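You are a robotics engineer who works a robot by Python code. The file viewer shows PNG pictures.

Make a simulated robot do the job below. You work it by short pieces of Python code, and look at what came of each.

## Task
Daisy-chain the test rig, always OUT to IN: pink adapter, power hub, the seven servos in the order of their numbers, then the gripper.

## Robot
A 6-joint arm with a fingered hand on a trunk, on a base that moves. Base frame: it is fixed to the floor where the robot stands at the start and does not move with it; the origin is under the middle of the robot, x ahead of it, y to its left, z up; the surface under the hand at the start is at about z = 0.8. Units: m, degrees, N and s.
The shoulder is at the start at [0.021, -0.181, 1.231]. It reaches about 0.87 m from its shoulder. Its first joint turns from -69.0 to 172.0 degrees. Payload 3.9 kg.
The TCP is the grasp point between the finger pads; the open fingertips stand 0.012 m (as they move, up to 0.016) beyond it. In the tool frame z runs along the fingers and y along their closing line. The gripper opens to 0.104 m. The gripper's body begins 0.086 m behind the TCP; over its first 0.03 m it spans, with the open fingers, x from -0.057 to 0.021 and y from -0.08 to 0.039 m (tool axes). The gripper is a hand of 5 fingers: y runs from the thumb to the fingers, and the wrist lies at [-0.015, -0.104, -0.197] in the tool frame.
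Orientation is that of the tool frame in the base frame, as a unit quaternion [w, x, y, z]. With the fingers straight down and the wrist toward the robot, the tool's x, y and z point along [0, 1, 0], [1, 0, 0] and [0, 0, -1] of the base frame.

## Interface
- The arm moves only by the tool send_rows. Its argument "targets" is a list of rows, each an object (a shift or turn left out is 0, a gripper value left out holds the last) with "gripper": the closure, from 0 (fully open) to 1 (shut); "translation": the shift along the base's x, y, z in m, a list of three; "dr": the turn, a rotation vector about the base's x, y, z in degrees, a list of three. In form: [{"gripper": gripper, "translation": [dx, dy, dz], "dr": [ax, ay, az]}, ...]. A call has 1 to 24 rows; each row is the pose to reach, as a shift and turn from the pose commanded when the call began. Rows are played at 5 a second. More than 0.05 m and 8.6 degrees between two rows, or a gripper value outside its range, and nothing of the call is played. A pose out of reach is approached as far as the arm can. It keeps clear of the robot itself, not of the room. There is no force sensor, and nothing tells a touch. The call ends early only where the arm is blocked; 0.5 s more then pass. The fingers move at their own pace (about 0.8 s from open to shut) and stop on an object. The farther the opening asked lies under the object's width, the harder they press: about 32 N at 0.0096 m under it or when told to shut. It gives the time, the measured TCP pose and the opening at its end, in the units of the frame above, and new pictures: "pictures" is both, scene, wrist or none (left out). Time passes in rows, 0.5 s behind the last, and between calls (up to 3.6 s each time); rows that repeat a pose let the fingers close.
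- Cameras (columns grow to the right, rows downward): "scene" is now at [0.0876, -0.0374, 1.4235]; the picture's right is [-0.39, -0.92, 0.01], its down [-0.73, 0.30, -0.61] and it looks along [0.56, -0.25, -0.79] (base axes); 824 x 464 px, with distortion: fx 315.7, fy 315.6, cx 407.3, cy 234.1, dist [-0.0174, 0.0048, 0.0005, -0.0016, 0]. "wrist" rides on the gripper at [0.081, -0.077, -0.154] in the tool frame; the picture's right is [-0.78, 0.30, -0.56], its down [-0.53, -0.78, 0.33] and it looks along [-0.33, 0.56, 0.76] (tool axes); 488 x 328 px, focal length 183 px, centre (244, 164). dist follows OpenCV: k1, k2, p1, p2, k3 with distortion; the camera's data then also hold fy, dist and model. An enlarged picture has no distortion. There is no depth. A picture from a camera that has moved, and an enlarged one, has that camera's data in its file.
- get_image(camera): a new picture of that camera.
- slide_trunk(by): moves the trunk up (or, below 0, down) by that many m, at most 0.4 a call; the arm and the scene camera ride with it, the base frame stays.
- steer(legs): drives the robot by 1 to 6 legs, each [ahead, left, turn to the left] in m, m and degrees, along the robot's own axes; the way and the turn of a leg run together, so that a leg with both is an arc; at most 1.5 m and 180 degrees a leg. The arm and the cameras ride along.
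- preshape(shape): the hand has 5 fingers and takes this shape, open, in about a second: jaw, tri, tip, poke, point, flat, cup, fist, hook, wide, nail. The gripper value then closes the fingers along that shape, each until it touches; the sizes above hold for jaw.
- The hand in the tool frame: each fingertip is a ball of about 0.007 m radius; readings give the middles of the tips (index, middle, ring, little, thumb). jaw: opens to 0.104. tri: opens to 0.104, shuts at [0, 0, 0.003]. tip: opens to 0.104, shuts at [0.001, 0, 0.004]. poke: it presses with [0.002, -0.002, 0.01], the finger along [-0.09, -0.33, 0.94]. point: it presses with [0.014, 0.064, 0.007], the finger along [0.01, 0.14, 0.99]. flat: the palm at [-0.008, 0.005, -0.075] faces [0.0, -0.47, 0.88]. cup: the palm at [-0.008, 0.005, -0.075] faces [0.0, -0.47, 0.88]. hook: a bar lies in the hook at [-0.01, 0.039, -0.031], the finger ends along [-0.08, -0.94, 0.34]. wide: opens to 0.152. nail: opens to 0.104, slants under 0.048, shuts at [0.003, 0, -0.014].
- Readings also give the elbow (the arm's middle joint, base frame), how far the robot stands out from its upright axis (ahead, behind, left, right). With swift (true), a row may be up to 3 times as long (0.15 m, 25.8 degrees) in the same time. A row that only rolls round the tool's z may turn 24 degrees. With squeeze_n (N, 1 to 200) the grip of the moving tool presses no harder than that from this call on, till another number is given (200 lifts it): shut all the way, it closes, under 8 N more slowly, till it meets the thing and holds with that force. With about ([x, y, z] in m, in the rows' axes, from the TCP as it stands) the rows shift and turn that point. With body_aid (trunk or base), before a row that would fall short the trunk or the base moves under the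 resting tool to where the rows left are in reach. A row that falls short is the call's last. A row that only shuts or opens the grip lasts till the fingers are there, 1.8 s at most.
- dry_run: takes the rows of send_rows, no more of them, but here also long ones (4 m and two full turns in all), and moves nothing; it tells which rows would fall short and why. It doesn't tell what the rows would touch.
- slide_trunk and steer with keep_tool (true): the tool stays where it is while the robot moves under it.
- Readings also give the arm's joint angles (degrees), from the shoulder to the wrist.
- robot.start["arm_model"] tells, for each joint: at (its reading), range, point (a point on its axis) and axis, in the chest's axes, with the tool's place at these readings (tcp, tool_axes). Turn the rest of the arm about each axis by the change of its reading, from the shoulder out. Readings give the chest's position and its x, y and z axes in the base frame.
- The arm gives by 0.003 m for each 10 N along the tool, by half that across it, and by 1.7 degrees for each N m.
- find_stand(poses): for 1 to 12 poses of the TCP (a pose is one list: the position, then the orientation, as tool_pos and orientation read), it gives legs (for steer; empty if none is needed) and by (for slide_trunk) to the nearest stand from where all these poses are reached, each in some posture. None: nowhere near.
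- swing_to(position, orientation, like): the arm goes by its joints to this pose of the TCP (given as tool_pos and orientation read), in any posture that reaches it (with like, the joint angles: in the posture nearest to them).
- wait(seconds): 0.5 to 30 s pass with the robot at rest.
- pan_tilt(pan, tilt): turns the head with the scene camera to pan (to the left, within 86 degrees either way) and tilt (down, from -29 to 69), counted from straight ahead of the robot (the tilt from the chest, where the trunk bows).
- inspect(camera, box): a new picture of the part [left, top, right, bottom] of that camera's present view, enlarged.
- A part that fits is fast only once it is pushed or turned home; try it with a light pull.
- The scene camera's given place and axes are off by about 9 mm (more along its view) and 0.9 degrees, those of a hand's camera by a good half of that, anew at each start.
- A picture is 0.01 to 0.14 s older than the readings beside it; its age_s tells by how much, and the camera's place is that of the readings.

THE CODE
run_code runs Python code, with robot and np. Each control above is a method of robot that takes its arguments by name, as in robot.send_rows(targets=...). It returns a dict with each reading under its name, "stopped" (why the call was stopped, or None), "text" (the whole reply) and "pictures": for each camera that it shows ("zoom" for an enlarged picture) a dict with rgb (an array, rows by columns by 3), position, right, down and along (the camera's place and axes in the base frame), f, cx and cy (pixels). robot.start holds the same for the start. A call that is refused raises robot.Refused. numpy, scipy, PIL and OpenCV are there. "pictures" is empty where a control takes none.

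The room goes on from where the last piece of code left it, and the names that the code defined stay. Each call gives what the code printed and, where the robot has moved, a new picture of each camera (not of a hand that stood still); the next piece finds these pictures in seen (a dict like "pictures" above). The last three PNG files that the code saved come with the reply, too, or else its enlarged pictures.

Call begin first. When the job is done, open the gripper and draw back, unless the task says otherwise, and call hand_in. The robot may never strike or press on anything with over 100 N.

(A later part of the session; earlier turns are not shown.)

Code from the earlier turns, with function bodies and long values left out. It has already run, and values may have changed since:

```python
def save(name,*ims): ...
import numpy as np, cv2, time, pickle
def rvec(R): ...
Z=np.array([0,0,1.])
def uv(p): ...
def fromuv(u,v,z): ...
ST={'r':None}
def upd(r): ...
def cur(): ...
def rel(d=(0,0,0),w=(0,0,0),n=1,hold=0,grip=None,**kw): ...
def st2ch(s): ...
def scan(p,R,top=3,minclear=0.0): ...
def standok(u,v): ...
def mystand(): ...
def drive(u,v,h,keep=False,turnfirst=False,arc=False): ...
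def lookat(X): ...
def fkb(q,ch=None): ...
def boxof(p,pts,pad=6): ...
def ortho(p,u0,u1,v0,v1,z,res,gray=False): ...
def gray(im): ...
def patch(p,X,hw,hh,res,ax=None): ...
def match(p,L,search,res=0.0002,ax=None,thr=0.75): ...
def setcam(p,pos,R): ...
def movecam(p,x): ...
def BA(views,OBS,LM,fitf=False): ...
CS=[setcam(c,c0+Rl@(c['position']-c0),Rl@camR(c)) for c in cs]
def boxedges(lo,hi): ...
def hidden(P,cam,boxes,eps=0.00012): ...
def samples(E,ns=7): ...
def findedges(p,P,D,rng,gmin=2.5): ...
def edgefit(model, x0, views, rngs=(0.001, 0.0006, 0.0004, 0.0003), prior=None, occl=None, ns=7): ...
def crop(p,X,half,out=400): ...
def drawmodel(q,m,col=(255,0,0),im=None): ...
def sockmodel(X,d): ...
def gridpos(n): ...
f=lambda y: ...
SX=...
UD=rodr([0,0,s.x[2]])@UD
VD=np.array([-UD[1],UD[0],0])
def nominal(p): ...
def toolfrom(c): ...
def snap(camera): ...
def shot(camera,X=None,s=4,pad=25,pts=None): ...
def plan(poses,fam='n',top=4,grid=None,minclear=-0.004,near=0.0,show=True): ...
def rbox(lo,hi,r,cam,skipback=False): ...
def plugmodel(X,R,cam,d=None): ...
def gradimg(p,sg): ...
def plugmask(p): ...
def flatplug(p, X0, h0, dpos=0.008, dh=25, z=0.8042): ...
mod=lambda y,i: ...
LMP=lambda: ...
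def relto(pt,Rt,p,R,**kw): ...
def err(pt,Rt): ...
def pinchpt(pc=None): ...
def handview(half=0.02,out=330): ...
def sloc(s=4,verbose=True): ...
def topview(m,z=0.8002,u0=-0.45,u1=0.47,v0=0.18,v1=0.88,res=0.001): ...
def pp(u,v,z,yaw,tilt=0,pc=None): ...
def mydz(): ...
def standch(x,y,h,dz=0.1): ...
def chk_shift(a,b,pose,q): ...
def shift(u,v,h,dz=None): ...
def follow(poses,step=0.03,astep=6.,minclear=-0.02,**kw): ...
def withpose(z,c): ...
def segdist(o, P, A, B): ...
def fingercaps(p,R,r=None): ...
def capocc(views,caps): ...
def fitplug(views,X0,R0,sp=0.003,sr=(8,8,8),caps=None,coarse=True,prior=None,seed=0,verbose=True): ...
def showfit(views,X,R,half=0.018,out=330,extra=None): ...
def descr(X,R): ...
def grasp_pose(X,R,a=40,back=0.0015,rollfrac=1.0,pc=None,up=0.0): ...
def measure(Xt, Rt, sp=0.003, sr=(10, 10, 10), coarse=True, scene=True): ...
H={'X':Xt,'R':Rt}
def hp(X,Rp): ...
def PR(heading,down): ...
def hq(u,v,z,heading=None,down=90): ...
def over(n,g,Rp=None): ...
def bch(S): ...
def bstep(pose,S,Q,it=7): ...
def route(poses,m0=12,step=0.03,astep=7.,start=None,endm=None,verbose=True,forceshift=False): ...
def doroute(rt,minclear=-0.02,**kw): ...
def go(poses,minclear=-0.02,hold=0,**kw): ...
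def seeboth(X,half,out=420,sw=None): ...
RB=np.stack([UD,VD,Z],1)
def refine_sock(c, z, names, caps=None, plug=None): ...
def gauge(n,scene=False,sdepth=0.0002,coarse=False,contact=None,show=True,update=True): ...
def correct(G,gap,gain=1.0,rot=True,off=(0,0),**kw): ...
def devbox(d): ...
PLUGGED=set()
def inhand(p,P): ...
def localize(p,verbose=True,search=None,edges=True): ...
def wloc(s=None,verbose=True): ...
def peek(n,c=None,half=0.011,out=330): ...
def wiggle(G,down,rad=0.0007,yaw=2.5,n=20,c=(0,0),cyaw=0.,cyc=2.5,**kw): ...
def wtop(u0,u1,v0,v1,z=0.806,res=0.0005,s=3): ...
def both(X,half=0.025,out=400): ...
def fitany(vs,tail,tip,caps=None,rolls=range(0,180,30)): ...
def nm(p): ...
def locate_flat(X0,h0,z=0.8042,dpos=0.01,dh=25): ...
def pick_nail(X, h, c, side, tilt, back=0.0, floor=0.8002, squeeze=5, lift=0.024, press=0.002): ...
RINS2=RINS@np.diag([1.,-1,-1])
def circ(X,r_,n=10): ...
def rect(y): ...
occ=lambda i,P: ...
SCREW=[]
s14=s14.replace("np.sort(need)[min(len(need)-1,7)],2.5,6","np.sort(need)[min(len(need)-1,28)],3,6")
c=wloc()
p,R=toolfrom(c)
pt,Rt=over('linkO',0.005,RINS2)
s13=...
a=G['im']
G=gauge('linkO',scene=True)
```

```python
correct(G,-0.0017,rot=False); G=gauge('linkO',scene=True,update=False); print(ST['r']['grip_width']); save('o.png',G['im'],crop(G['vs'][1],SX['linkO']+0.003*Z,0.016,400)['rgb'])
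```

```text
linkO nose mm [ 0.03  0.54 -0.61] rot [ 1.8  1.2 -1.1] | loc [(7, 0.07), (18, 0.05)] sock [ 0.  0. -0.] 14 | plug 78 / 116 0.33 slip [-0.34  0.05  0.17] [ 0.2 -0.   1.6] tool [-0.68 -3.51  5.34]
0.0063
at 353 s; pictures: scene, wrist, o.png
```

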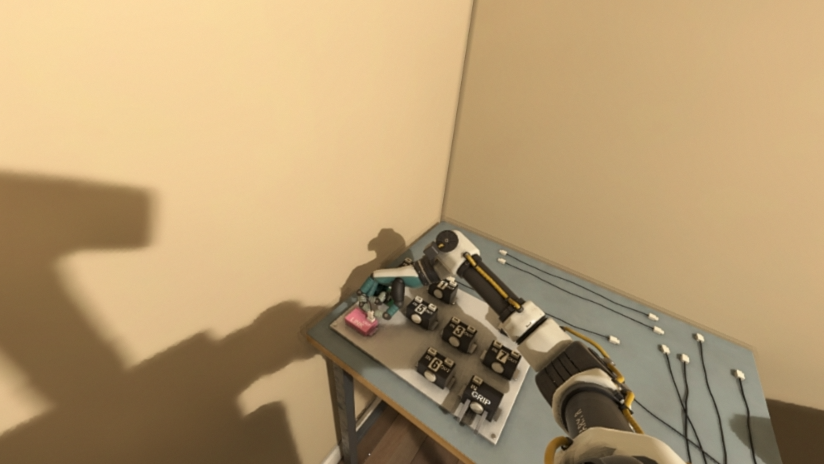

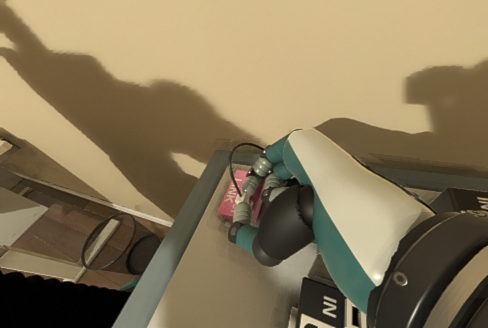

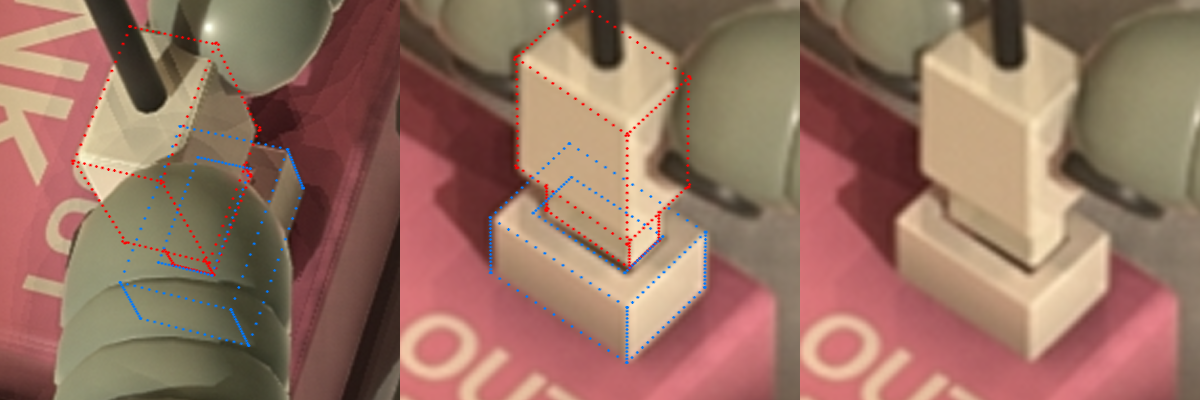

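```python
rel(-0.0008*VD+0.0002*Z,hold=0); rel(-0.0017*Z,hold=1); G=gauge('linkO',scene=True,update=False); print(ST['r']['grip_width']); save('o.png',G['im'],crop(G['vs'][1],SX['linkO']+0.003*Z,0.016,400)['rgb'])
```

```text
linkO nose mm [ 0.67 -0.32 -1.87] rot [ 1.3  0.  -0.7] | loc [(7, 0.06), (19, 0.06)] sock [ 0.  0. -0.] 17 | plug 36 / 107 0.3 slip [-0.14 -0.08  0.19] [-0.3  0.1  0.1] tool [-0.48 -4.34  4.3 ]
0.0045
at 355 s; pictures: scene, wrist, o.png
```

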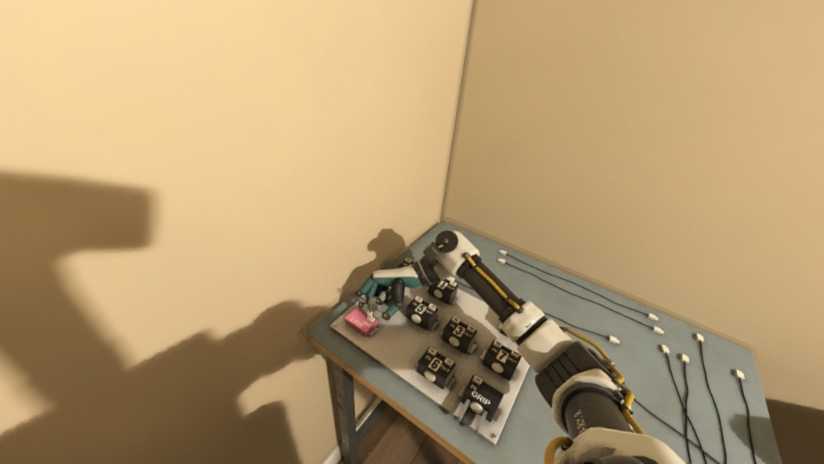

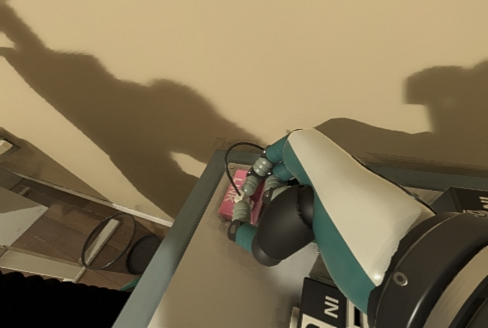

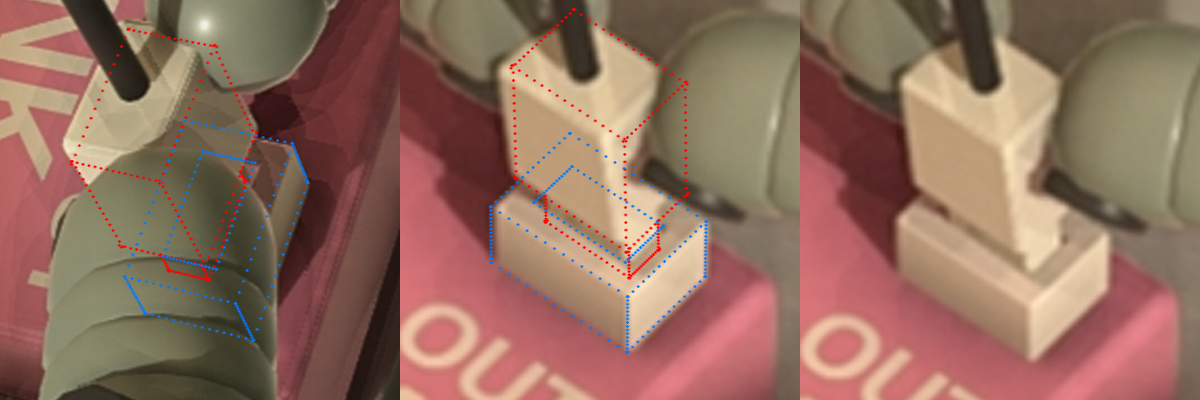

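```python
def refit(G,n,sp=0.001,sr=(6,6,6),X0=None,R0=None):
    vs=G['vs']; p,R=G['p'],G['R']; caps=fingercaps(p,R)
    X,Rp,info=fitplug(vs,G['X'] if X0 is None else X0,G['Rp'] if R0 is None else R0,sp=sp,sr=sr,caps=caps,verbose=False)
    tip=X+Rp@[0.013,0,0]; G.update(X=X,Rp=Rp,tip=tip,e=uv(tip-G['S']),w=uv(np.degrees(rvec(Rp@G['Rt'].T))))
    print('refit nose',np.round(G['e']*1000,2),'rot',np.round(G['w'],1),info); H['X'],H['R']=R.T@(X-p),R.T@Rp
    G['im']=np.concatenate([drawmodel(q,plugmodel(X,Rp,q['position'])) for q in [crop(v,SX[n]+0.005*Z,0.018,400) for v in vs]],1)
    return G
G=refit(G,'linkO'); print(ST['r']['fingertips'][0],ST['r']['fingertips'][4],H['X']); save('o.png',G['im'])
```

```text
refit nose [ 0.03  0.37 -1.44] rot [ 7.1 -0.2 -3.5] {'n': 99, 'vis': 115, 'inl': 81, 'med': 0.28}
[0.0039, 0.0084, -0.013] [0.003, -0.0139, -0.0147] [ 0.0035 -0.0004 -0.007 ]
at 355 s; pictures: o.png
```

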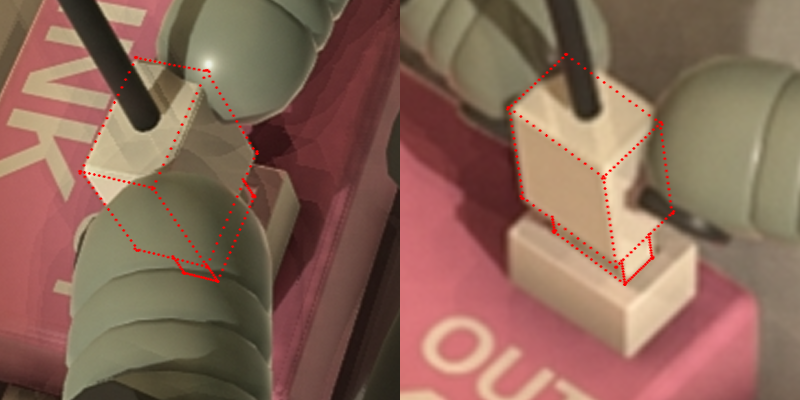

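```python
rel(0.0012*VD,hold=0); rel(-0.002*Z,n=2,hold=0); G=gauge('linkO',scene=True,update=False); G=refit(G,'linkO',sr=(4,5,4)); print(ST['r']['grip_width']); save('o.png',G['im'],crop(G['vs'][1],SX['linkO']+0.005*Z,0.018,400)['rgb'])
```

```text
linkO nose mm [-0.18  0.82 -2.63] rot [ 4.6  0.  -3.9] | loc [(7, 0.08), (19, 0.07)] sock [ 0.  0. -0.] 13 | plug 73 / 117 0.31 slip [-0.19  0.07  0.01] [0.4 2.7 0.1] tool [-0.57 -3.3   2.97]
refit nose [-0.24  0.62 -2.13] rot [ 4.8  1.  -3.7] {'n': 100, 'vis': 121, 'inl': 77, 'med': 0.36}
0.0045
at 356 s; pictures: scene, wrist, o.png
```

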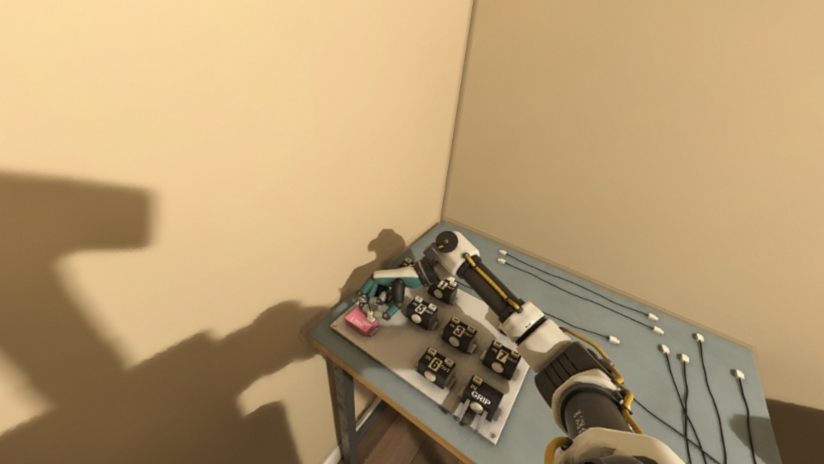

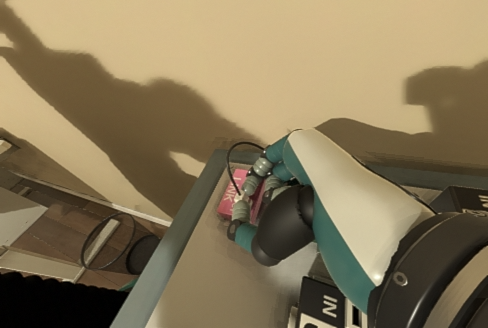

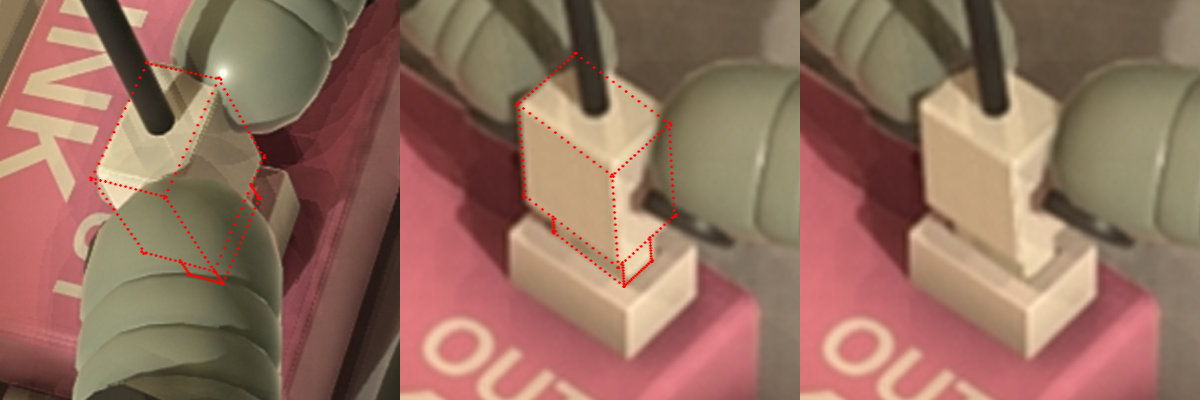

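```python
rel(0.0006*VD-0.0025*Z,w=(0,0,2),n=3,hold=0,about=(G['tip']-G['p']).tolist()); G=gauge('linkO',scene=True,update=False); G=refit(G,'linkO',sr=(4,5,4)); print(ST['r']['grip_width']); save('o.png',G['im'],crop(G['vs'][1],SX['linkO']+0.005*Z,0.018,400)['rgb'])
```

```text
linkO nose mm [-0.26  0.77 -3.25] rot [ 5.1  0.  -2.6] | loc [(6, 0.09), (18, 0.05)] sock [ 0.  0. -0.] 12 | plug 70 / 123 0.31 slip [-0.35  0.07 -0.03] [ 0.8 -0.1 -0.9] tool [-0.62 -3.12  1.48]
refit nose [-1.01  1.09 -3.18] rot [ 6.1  3.  -2.8] {'n': 97, 'vis': 124, 'inl': 66, 'med': 0.31}
0.0047
at 357 s; pictures: scene, wrist, o.png
```

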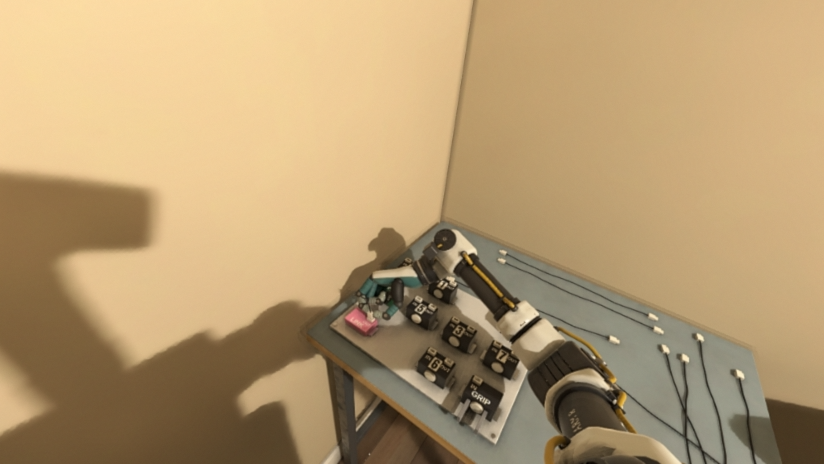

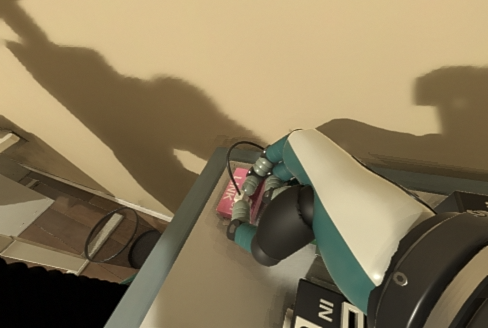

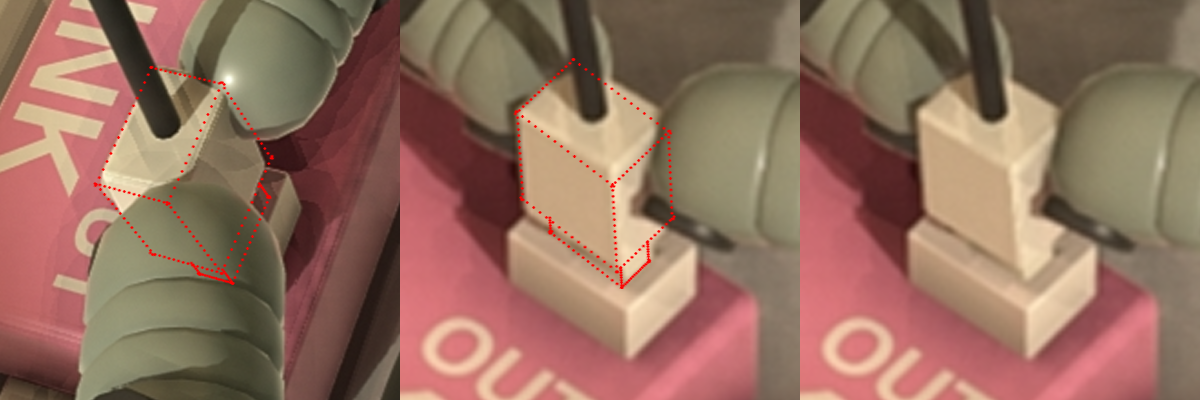

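```python
ims=[]
for k in range(2):
    rel(0.0004*VD-0.002*Z,n=2,hold=0); G=gauge('linkO',scene=True,update=True); print(ST['r']['grip_width'],ST['r']['fingertips'][0],ST['r']['fingertips'][4]); ims.append(crop(G['vs'][1],SX['linkO']+0.005*Z,0.018,400)['rgb'])
save('o.png',*ims,G['im'][:,400:])
```

```text
linkO nose mm [-0.86  1.   -3.23] rot [ 3.8  2.  -2.7] | loc [(6, 0.1), (18, 0.07)] sock [ 0.  0. -0.] 12 | plug 70 / 127 0.37 slip [-0.53 -0.01  0.07] [ 0.   2.4 -1.1] tool [-0.72 -2.68  0.96]
0.0046 [0.0039, 0.0084, -0.013] [0.004, -0.014, -0.0155]
linkO nose mm [ 0.25  0.34 -4.36] rot [ 1.7 -1.8 -2.5] | loc [(6, 0.13), (19, 0.07)] sock [ 0.  0. -0.] 12 | plug 81 / 126 0.3 slip [-0.37 -0.18 -0.23] [-0.3  2.5 -4. ] tool [-0.66 -2.5  -0.51]
0.0047 [0.0039, 0.0084, -0.013] [0.004, -0.014, -0.0155]
at 358 s; pictures: scene, wrist, o.png
```

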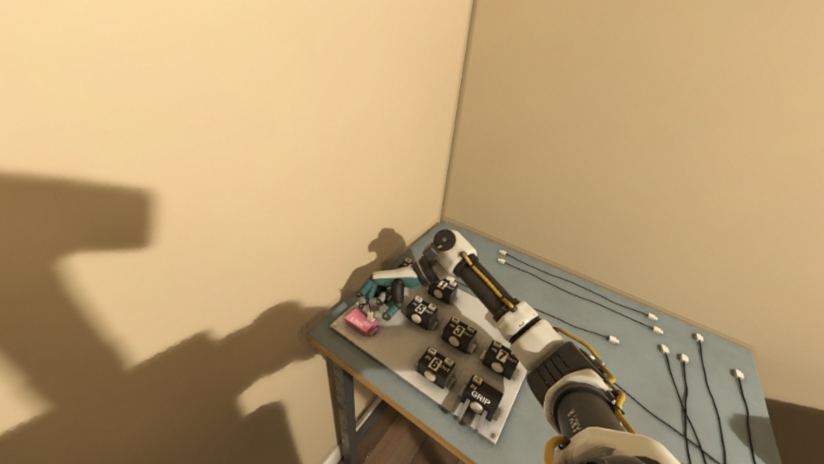

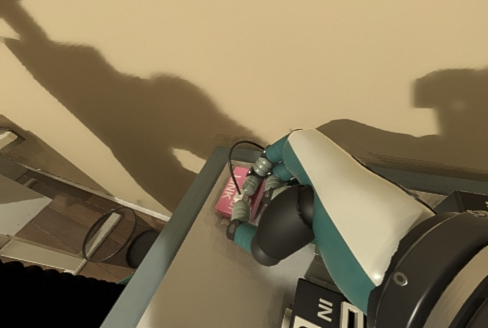

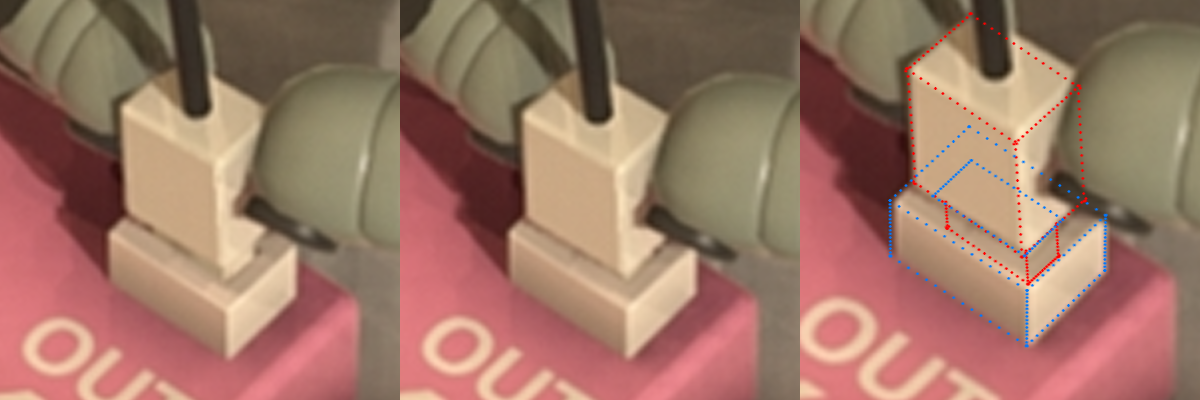

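```python
ims=[]
for k in range(2):
    rel(0.0002*VD-0.0015*Z,n=2,hold=0); G=gauge('linkO',scene=True,update=True); print(ST['r']['grip_width'],ST['r']['fingertips']); ims.append(crop(G['vs'][1],SX['linkO']+0.005*Z,0.018,400)['rgb'])
save('o.png',*ims,crop(G['vs'][1],SX['linkO']+0.005*Z+0.03*VD,0.06,400)['rgb'])
```

```text
linkO nose mm [ 0.24  0.42 -4.58] rot [ 1.8 -1.9 -2.1] | loc [(6, 0.11), (19, 0.07)] sock [ 0.  0. -0.] 12 | plug 83 / 123 0.37 slip [0.01 0.03 0.05] [-0.4 -0.  -0.1] tool [-0.67 -2.48 -0.74]
0.0047 [[0.0039, 0.0084, -0.013], [-0.0082, -0.0026, -0.0565], [-0.025, -0.0043, -0.0637], [-0.0357, -0.0063, -0.0698], [0.004, -0.014, -0.0155]]
linkO nose mm [-0.29  0.37 -5.62] rot [ 1.6 -0.  -2.4] | loc [(7, 0.09), (19, 0.07)] sock [ 0.  0. -0.] 12 | plug 81 / 126 0.25 slip [-0.05  0.11 -0.01] [0.3 0.3 1.7] tool [-0.69 -2.47 -1.81]
0.0047 [[0.0039, 0.0084, -0.013], [-0.0082, -0.0026, -0.0565], [-0.025, -0.0043, -0.0637], [-0.0357, -0.0063, -0.0698], [0.004, -0.014, -0.0155]]
at 359 s; pictures: scene, wrist, o.png
```

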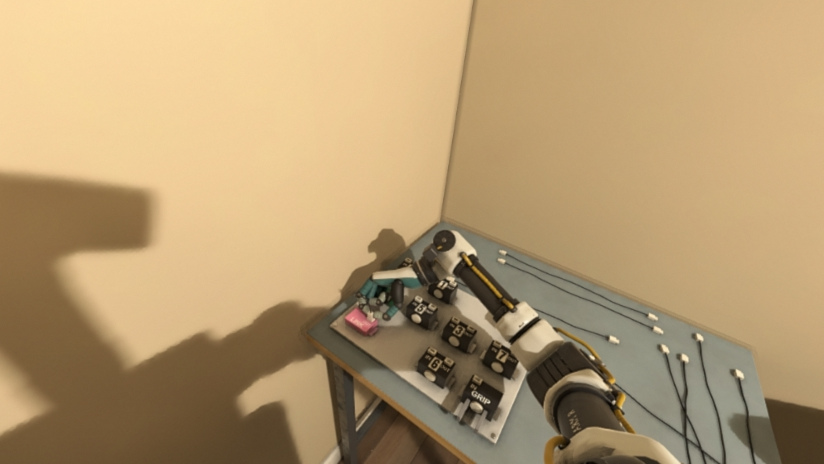

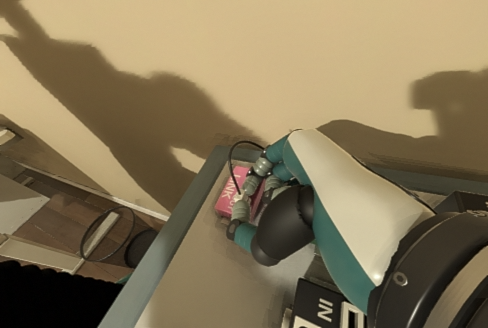

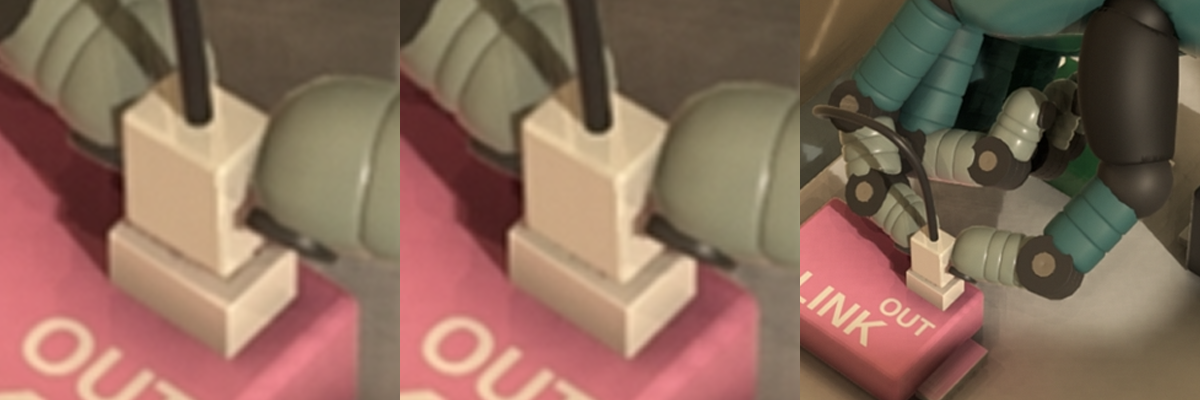

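```python
ims=[]
for dz in (-0.0015,0.004,0.003,0.002,0.0015):
    rel(dz*Z,n=2,hold=0); G=gauge('linkO',scene=True,update=True); ims.append(crop(G['vs'][1],SX['linkO']+0.005*Z,0.016,260)['rgb'])
print(ST['r']['grip_width']); save('o.png',*ims)
```

```text
linkO nose mm [-0.52  0.52 -6.16] rot [ 2.   1.  -2.1] | loc [(7, 0.09), (19, 0.07)] sock [ 0.  0. -0.] 12 | plug 83 / 130 0.3 slip [-0.12 -0.05  0.04] [-0.2 -0.2  0.9] tool [-0.76 -2.43 -2.48]
linkO nose mm [-0.59  0.55 -6.18] rot [ 2.2  1.8 -2. ] | loc [(7, 0.11), (19, 0.08)] sock [ 0.  0. -0.] 12 | plug 81 / 128 0.31 slip [0.4  0.01 0.01] [-0.1 -0.3  1. ] tool [-0.59 -2.49 -2.11]
linkO nose mm [-0.57  0.55 -6.17] rot [ 2.3  1.7 -1.9] | loc [(7, 0.09), (19, 0.07)] sock [ 0.  0. -0.] 12 | plug 85 / 126 0.29 slip [ 0.39 -0.06 -0.06] [-0.1 -0.2 -0.1] tool [-0.63 -2.49 -1.7 ]
linkO nose mm [-0.49  0.54 -6.06] rot [ 2.5  1.4 -1.9] | loc [(7, 0.09), (19, 0.07)] sock [ 0.  0. -0.] 12 | plug 77 / 119 0.32 slip [ 0.71  0.06 -0.09] [ 0.  -0.6 -0.1] tool [-0.51 -2.53 -0.86]
linkO nose mm [-0.38  0.57 -6.02] rot [ 3.2  1.3 -1.6] | loc [(7, 0.08), (19, 0.07)] sock [ 0.  0. -0.] 12 | plug 73 / 123 0.38 slip [ 0.74  0.1  -0.23] [-0.3 -0.9  0. ] tool [-0.29 -2.49 -0.09]
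0.0036
at 363 s; pictures: scene, wrist, o.png
```

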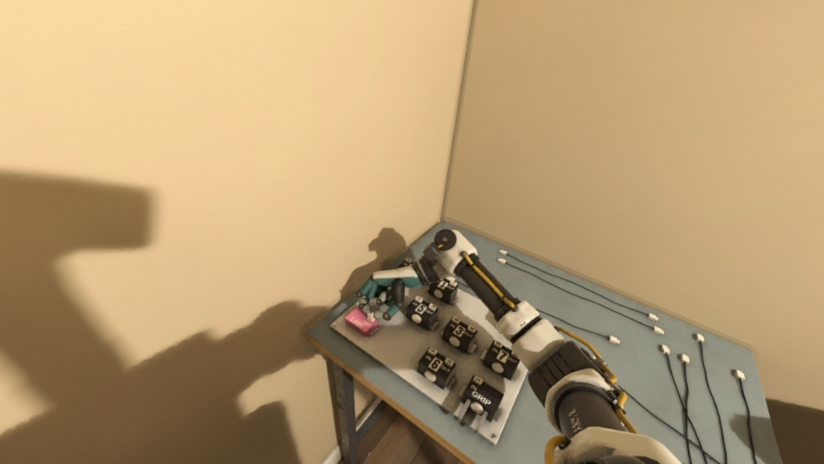

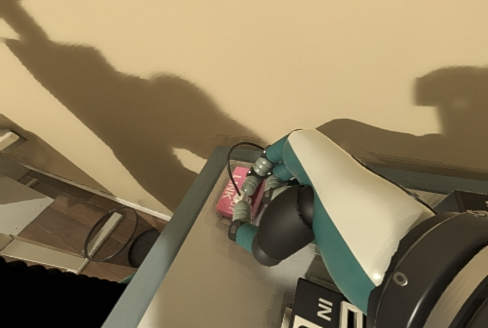

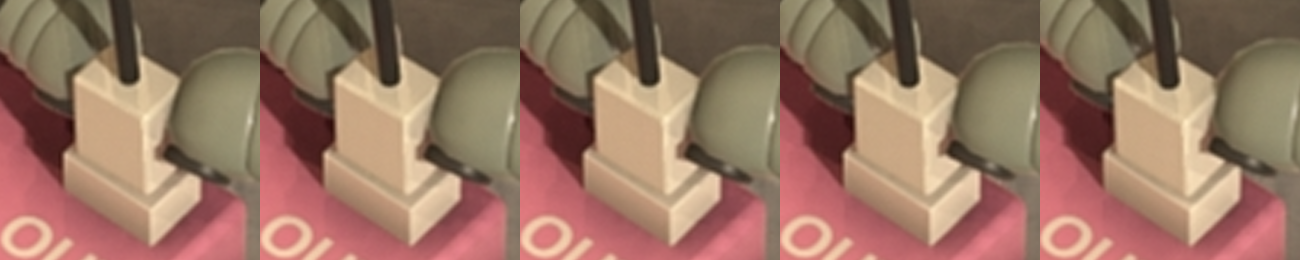

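```python
PLUGGED.add('linkO')
rel(grip=0.76,hold=3); rel(0.014*VD+0.016*Z,n=3); rel(0.04*UD+0.035*Z+0.005*VD,n=4); a=snap('wrist')['rgb']
r=go([pp(-0.17,0.40,0.99,169,-25),pp(-0.10,0.40,1.0,160,-15)])
s=shot('scene',pts=[fromuv(-0.42,0.25,0.8),fromuv(-0.2,0.75,0.8),fromuv(-0.42,0.75,0.9),fromuv(-0.2,0.25,0.8)],s=4,pad=4)
save('o.png',s['rgb'])
```

```text
route [('move', 0, 1, 99), ('shift', (0.12, -0.08, 50.0, 0.1)), ('move', 1, 8, 28)] end q [0, 49, 0, 116, 65, -69, 5] (0.062, 'palm-rig')
stand (0.123, -0.081, 50.1) 0.1 tool moved mm [-0.5 -0.3 -0.7] J [40.4, 17.6, 0.0, 48.5, 68.9, -88.0, -29.7]
at 376 s; pictures: scene, wrist, o.png
```

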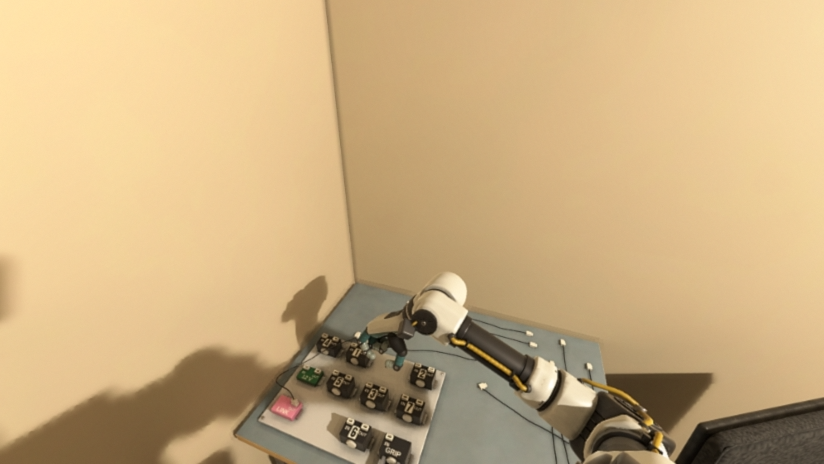

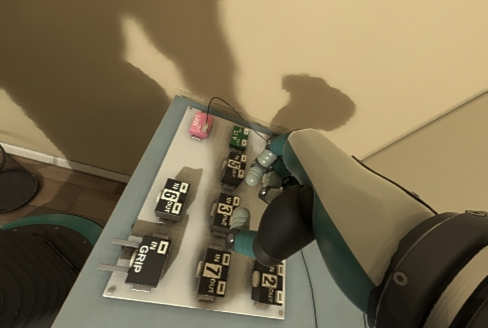

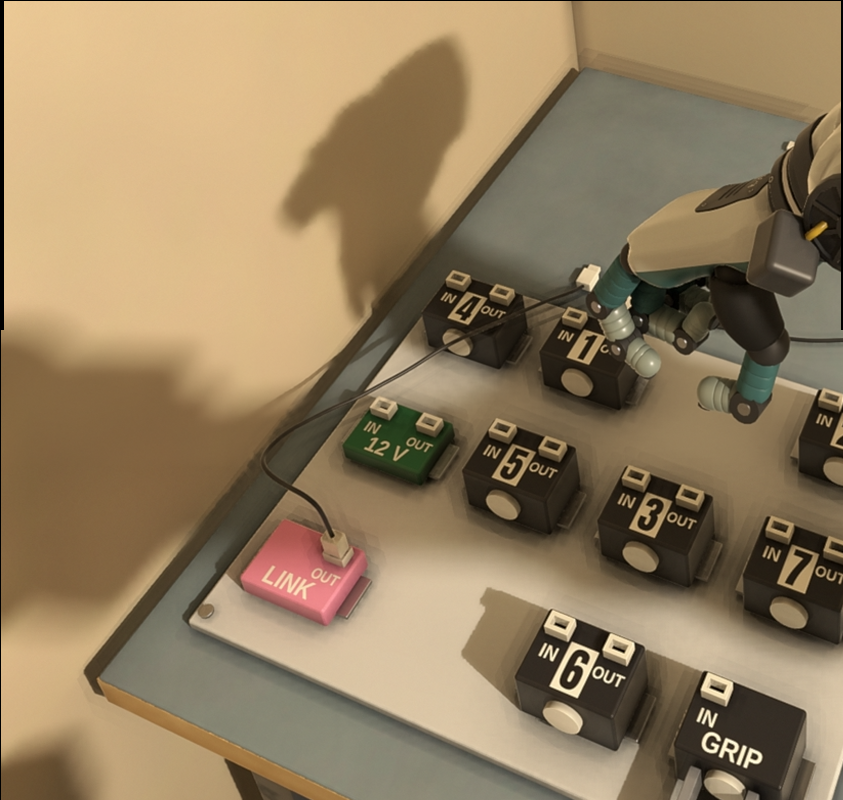

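```python
r=go([pp(-0.19,0.52,0.97,150,-10),pp(-0.225,0.595,0.88,145,-5)],tail=[pp(-0.255,0.60,0.807,145,0)],endm=28,m0=15,hold=1)
m,im=wtop(-0.40,-0.14,0.50,0.70,res=0.0005); save('o.png',im)
```

```text
route [('move', 0, 5, 29), ('shift', (0.08, -0.04, 60.0, 0.1)), ('move', 5, 11, 38)] end q [28, 28, 0, 47, 38, -43, -21] (0.023, 'thumb-table')
stand (0.08, -0.036, 59.8) 0.099 tool moved mm [-1.   0.5  0.3] J [-16.4, 68.0, 0.0, 111.1, 60.2, -44.1, 23.0]
at 383 s; pictures: scene, wrist, o.png
```

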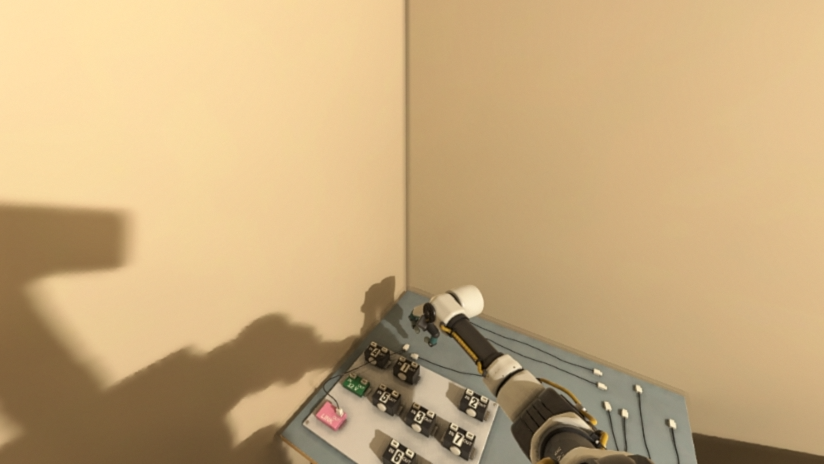

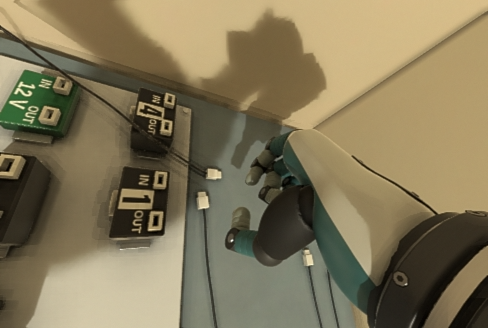

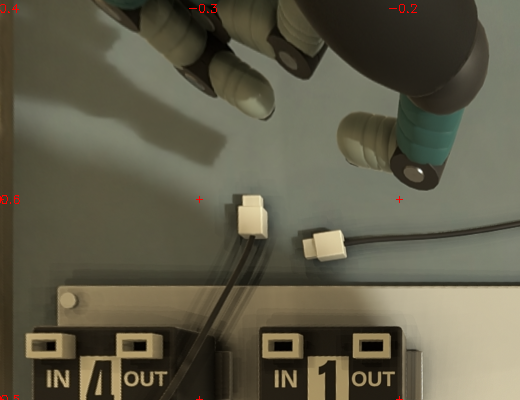

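```python
r=go([pp(-0.15,0.60,0.93,130,0),pp(0.165,0.64,0.87,95,10)],tail=[pp(0.148,0.645,0.807,90,10)],endm=28,m0=15,hold=1)
X,h,im,c=locate_flat(fromuv(0.148,0.643,0.804),-92)
im2=pick_nail(X,h,c,-1,10,back=0.0005); save('o.png',im,im2)
```

```text
route [('shift', (0.08, -0.04, 40.0, 0.1)), ('move', 0, 15, 39)] end q [-1, 35, 0, 72, 4, -49, 43] (0.022, 'thumb-table')
stand (0.08, -0.039, 40.3) 0.099 tool moved mm [1.2 3.9 1.3] J [43.9, 11.9, 0.0, 44.7, 29.5, -57.5, -28.0]
plug [144.7 640.  804.2] heading -94.6 {'n': 86, 'vis': 98, 'inl': 67, 'med': 0.24}
down: read-target [-1.2  3.4  0.7]
width 0.0089 0.009 [0.004, 0.0071, -0.0134] [0.0026, -0.0158, -0.0151]
at 396 s; pictures: scene, wrist, o.png
```

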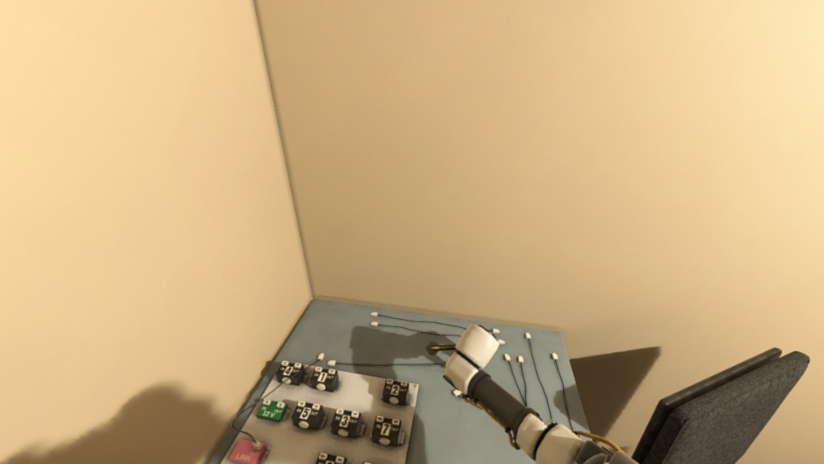

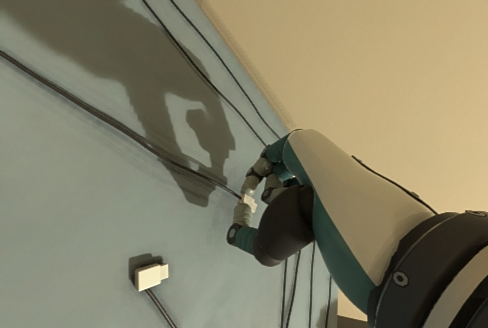

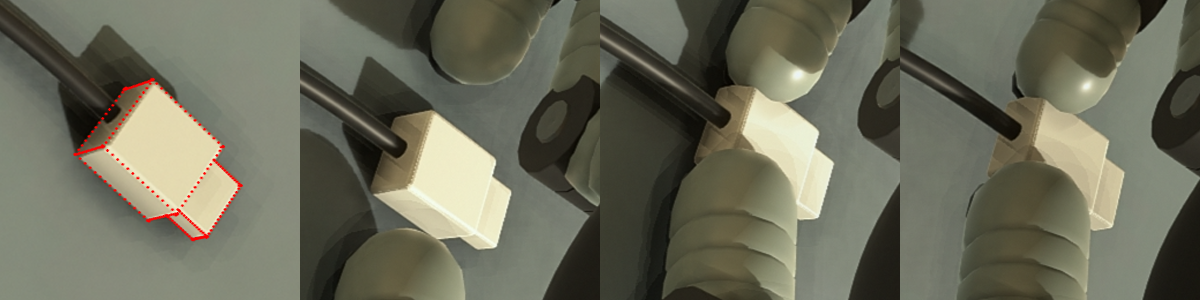

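```python
r=go([pp(0.22,0.64,0.92,88,25),pp(0.26,0.62,1.08,88,35),pp(0.24,0.60,1.22,88,35),pp(0.12,0.40,1.22,88,30)],hold=3,minclear=0.0); print(r['grip_width'])
lookat(fromuv(0.15,0.40,0.85)); save('o.png',handview())
```

```text
route [('move', 0, 6, 23), ('shift', (0.12, -0.12, 10.0, 0.1)), ('move', 6, 20, 13), ('shift', (0.28, -0.28, 30.0, 0.1)), ('move', 20, 24, 17)] end q [64, -3, 0, 58, -44, -98, 8] (0.063, 'thumb-table')
stand (0.124, -0.12, 10.1) 0.1 tool moved mm [2.7 2.5 0. ] J [51.3, 4.4, 0.0, 32.1, -32.1, -51.6, 13.5]
stand (0.275, -0.284, 29.6) 0.1 tool moved mm [ 0.  -7.1 -1. ] J [73.5, 8.0, 0.0, 37.5, -38.3, -84.5, 8.4]
0.0066
at 416 s; pictures: scene, wrist, o.png
```

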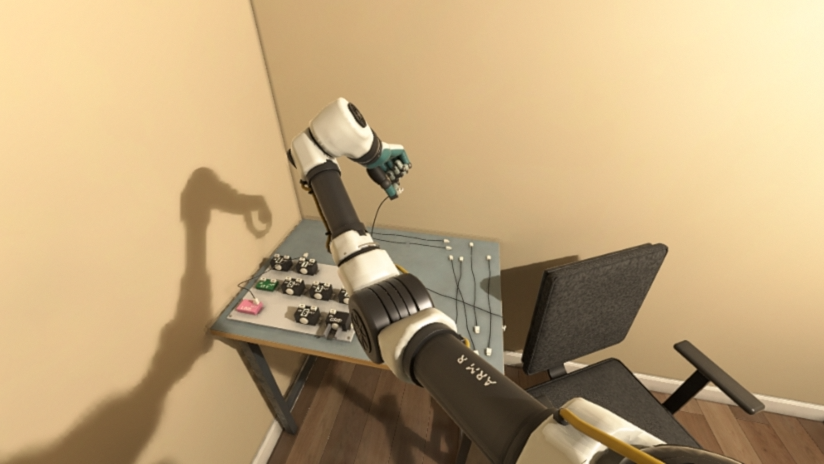

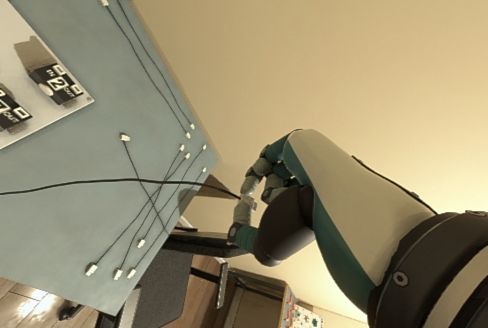

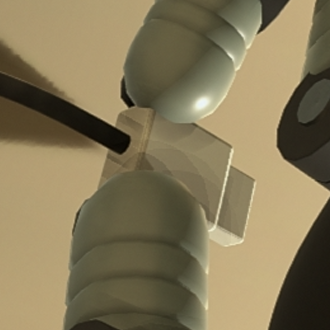

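```python
r=go([pp(0.135,0.39,1.15,88,30),pp(0.25,0.34,1.04,82,20),pp(0.38,0.29,0.89,78,10),pp(0.42,0.275,0.83,76,8)],tail=[pp(0.436,0.272,0.807,76,8)],minclear=0.0); print(r['grip_width'])
follow([pp(0.434,0.272,0.807,76,8)],step=0.012)
rel(grip=0.68,hold=3); rel(0.04*Z,n=3)
r=go([pp(0.44,0.27,0.86,80,10)]); upd(robot.preshape(shape='tip')); r=rel(grip=0.72,hold=3)
lookat(fromuv(0.25,0.35,0.8))
V=seeboth(fromuv(0.435,0.272,0.795),0.04); save('o.png',*[v['rgb'] for v in V])
```

```text
route [('move', 0, 19, 17)] end q [-18, 31, 0, 94, -6, -58, 58] (0.024, 'thumb-table')
0.0063
route [('move', 0, 1, 38)] end q [-23, 40, 0, 106, -1, -65, 58] (0.077, 'thumb-table')
at 433 s; pictures: scene, wrist, o.png
```

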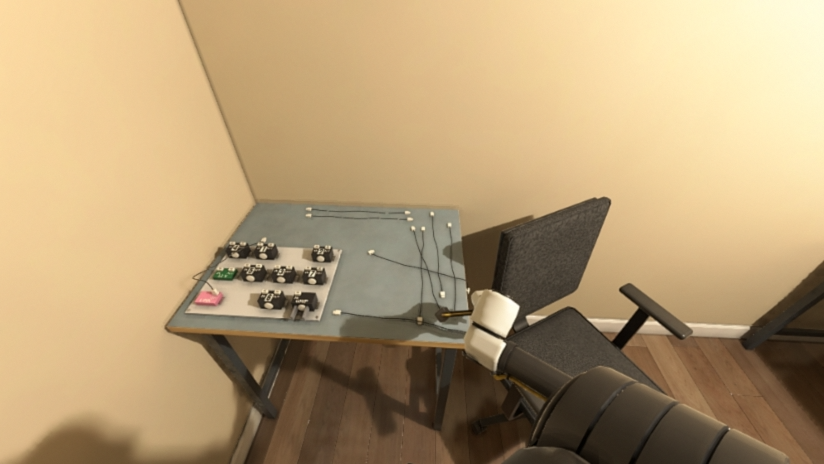

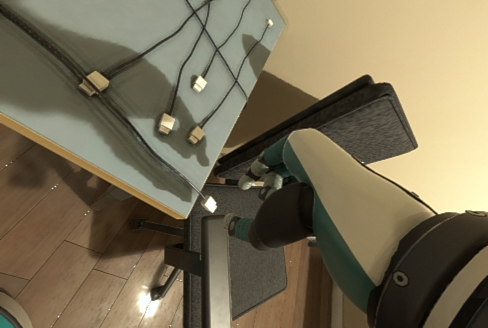

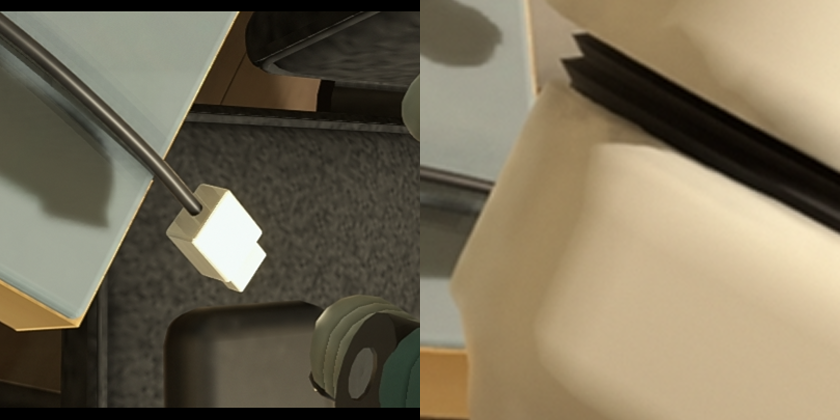

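```python
upd(robot.preshape(shape='nail')); rel(grip=0.78,hold=2,squeeze_n=5)
r=go([pp(0.38,0.30,0.92,85,5),pp(0.1,0.48,0.97,120,0),pp(-0.2,0.58,0.95,160,0),pp(-0.265,0.605,0.87,170,0)],tail=[pp(-0.273,0.59,0.807,172,0)],endm=28,m0=15,hold=1,minclear=-0.01)
X,h,im,c=locate_flat(fromuv(-0.273,0.590,0.804),-8,dpos=0.006)
im2=pick_nail(X,h,c,-1,0,back=0.0); save('o.png',im,im2)
```

```text
route [('move', 0, 15, 33), ('shift', (0.08, -0.04, 30.0, 0.1)), ('move', 15, 28, 21), ('shift', (0.08, -0.04, 60.0, 0.01)), ('move', 28, 31, 45)] end q [32, 35, 0, 58, 55, -66, -44] (0.023, 'thumb-table')
stand (0.074, -0.034, 30.0) 0.1 tool moved mm [7.  4.  2.8] J [-32.3, 64.1, 0.0, 129.6, 21.8, -53.5, 50.7]
stand (0.08, -0.036, 59.6) 0.011 tool moved mm [-1.5 -0.4  1. ] J [12.6, 56.9, 0.0, 93.9, 63.9, -66.2, -10.0]
plug [-274.4  589.6  804.2] heading -10.6 {'n': 90, 'vis': 99, 'inl': 80, 'med': 0.3}
down: read-target [-1.1 -0.8 -0.4]
width 0.0123 0.0049 [0.0043, 0.008, -0.0129] [0.0023, -0.0134, -0.0143]
at 464 s; pictures: scene, wrist, o.png
```

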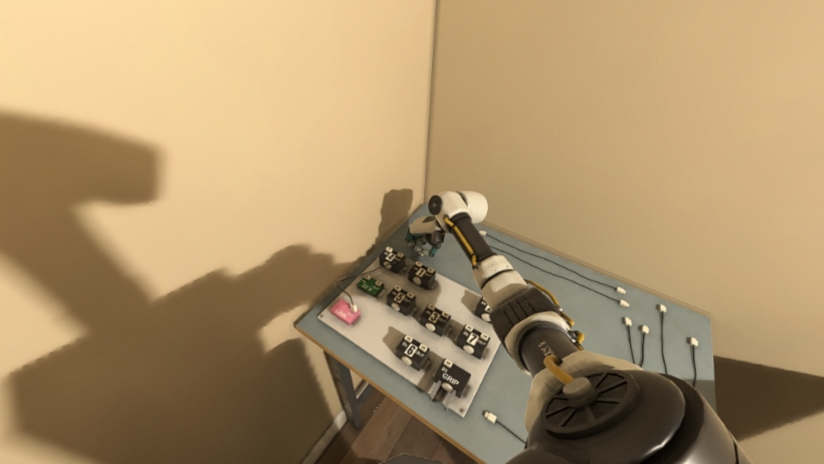

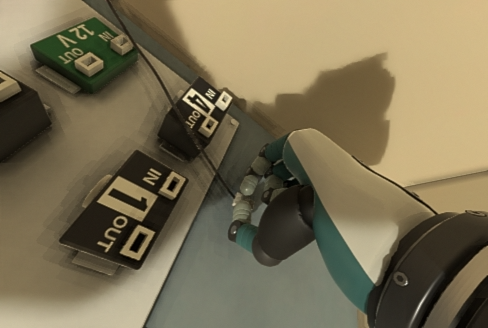

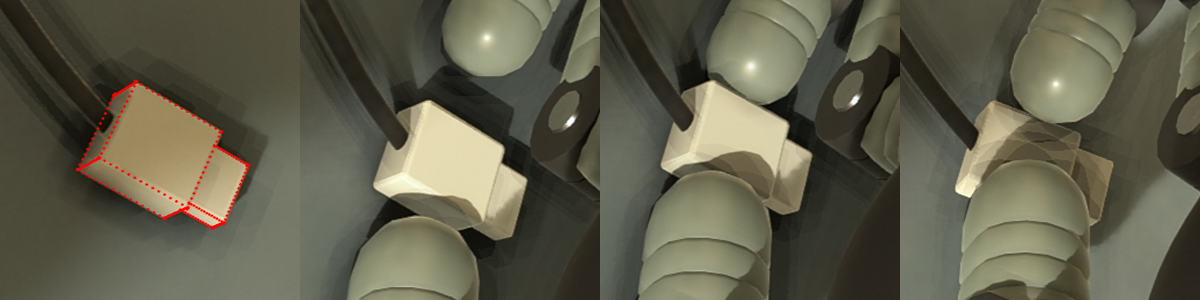

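```python
s15=open('lib15.py').read()
s15=s15.replace("r=rel(grip=1.0,hold=1,squeeze_n=squeeze); w1=r['grip_width']; b=","r=rel(grip=1.0,hold=3,squeeze_n=squeeze); w1=[r['grip_width']]\n    for k in range(3):\n        if r['grip_width']<0.0100: break\n        r=rel(0.0008*Z,hold=3); w1.append(r['grip_width'])\n    b=").replace("press=0.002","press=0.0015")
s15=s15.replace("    if c['loc'] is None: p=(p+cur()[0])/2\n","    if c['loc'] is None: p=(p+cur()[0])/2\n    if np.linalg.norm((pg-p)[:2])>0.002:\n        relto(pg+0.011*Z,Rg,p,R,hold=2); c=wloc(verbose=False); p,R=toolfrom(c)\n        if c['loc'] is None: p=(p+cur()[0])/2\n")
open('lib15.py','w').write(s15); exec(s15)
rel(-0.0215*Z,n=4,hold=1); rel(grip=0.78,hold=3); rel(0.035*Z+0.012*VD+0.006*UD,n=4,hold=1)
X,h,im,c=locate_flat(X,h,dpos=0.006)
im2=pick_nail(X,h,c,-1,0,back=0.0); save('o.png',im,im2)
```

```text
plug [-275.   589.6  804.2] heading -9.7 {'n': 90, 'vis': 97, 'inl': 67, 'med': 0.35}
down: read-target [-1.3  0.4 -0.6]
width [0.0094] 0.0074 [0.0038, 0.0073, -0.0137] [0.0029, -0.0149, -0.0143]
at 473 s; pictures: scene, wrist, o.png
```

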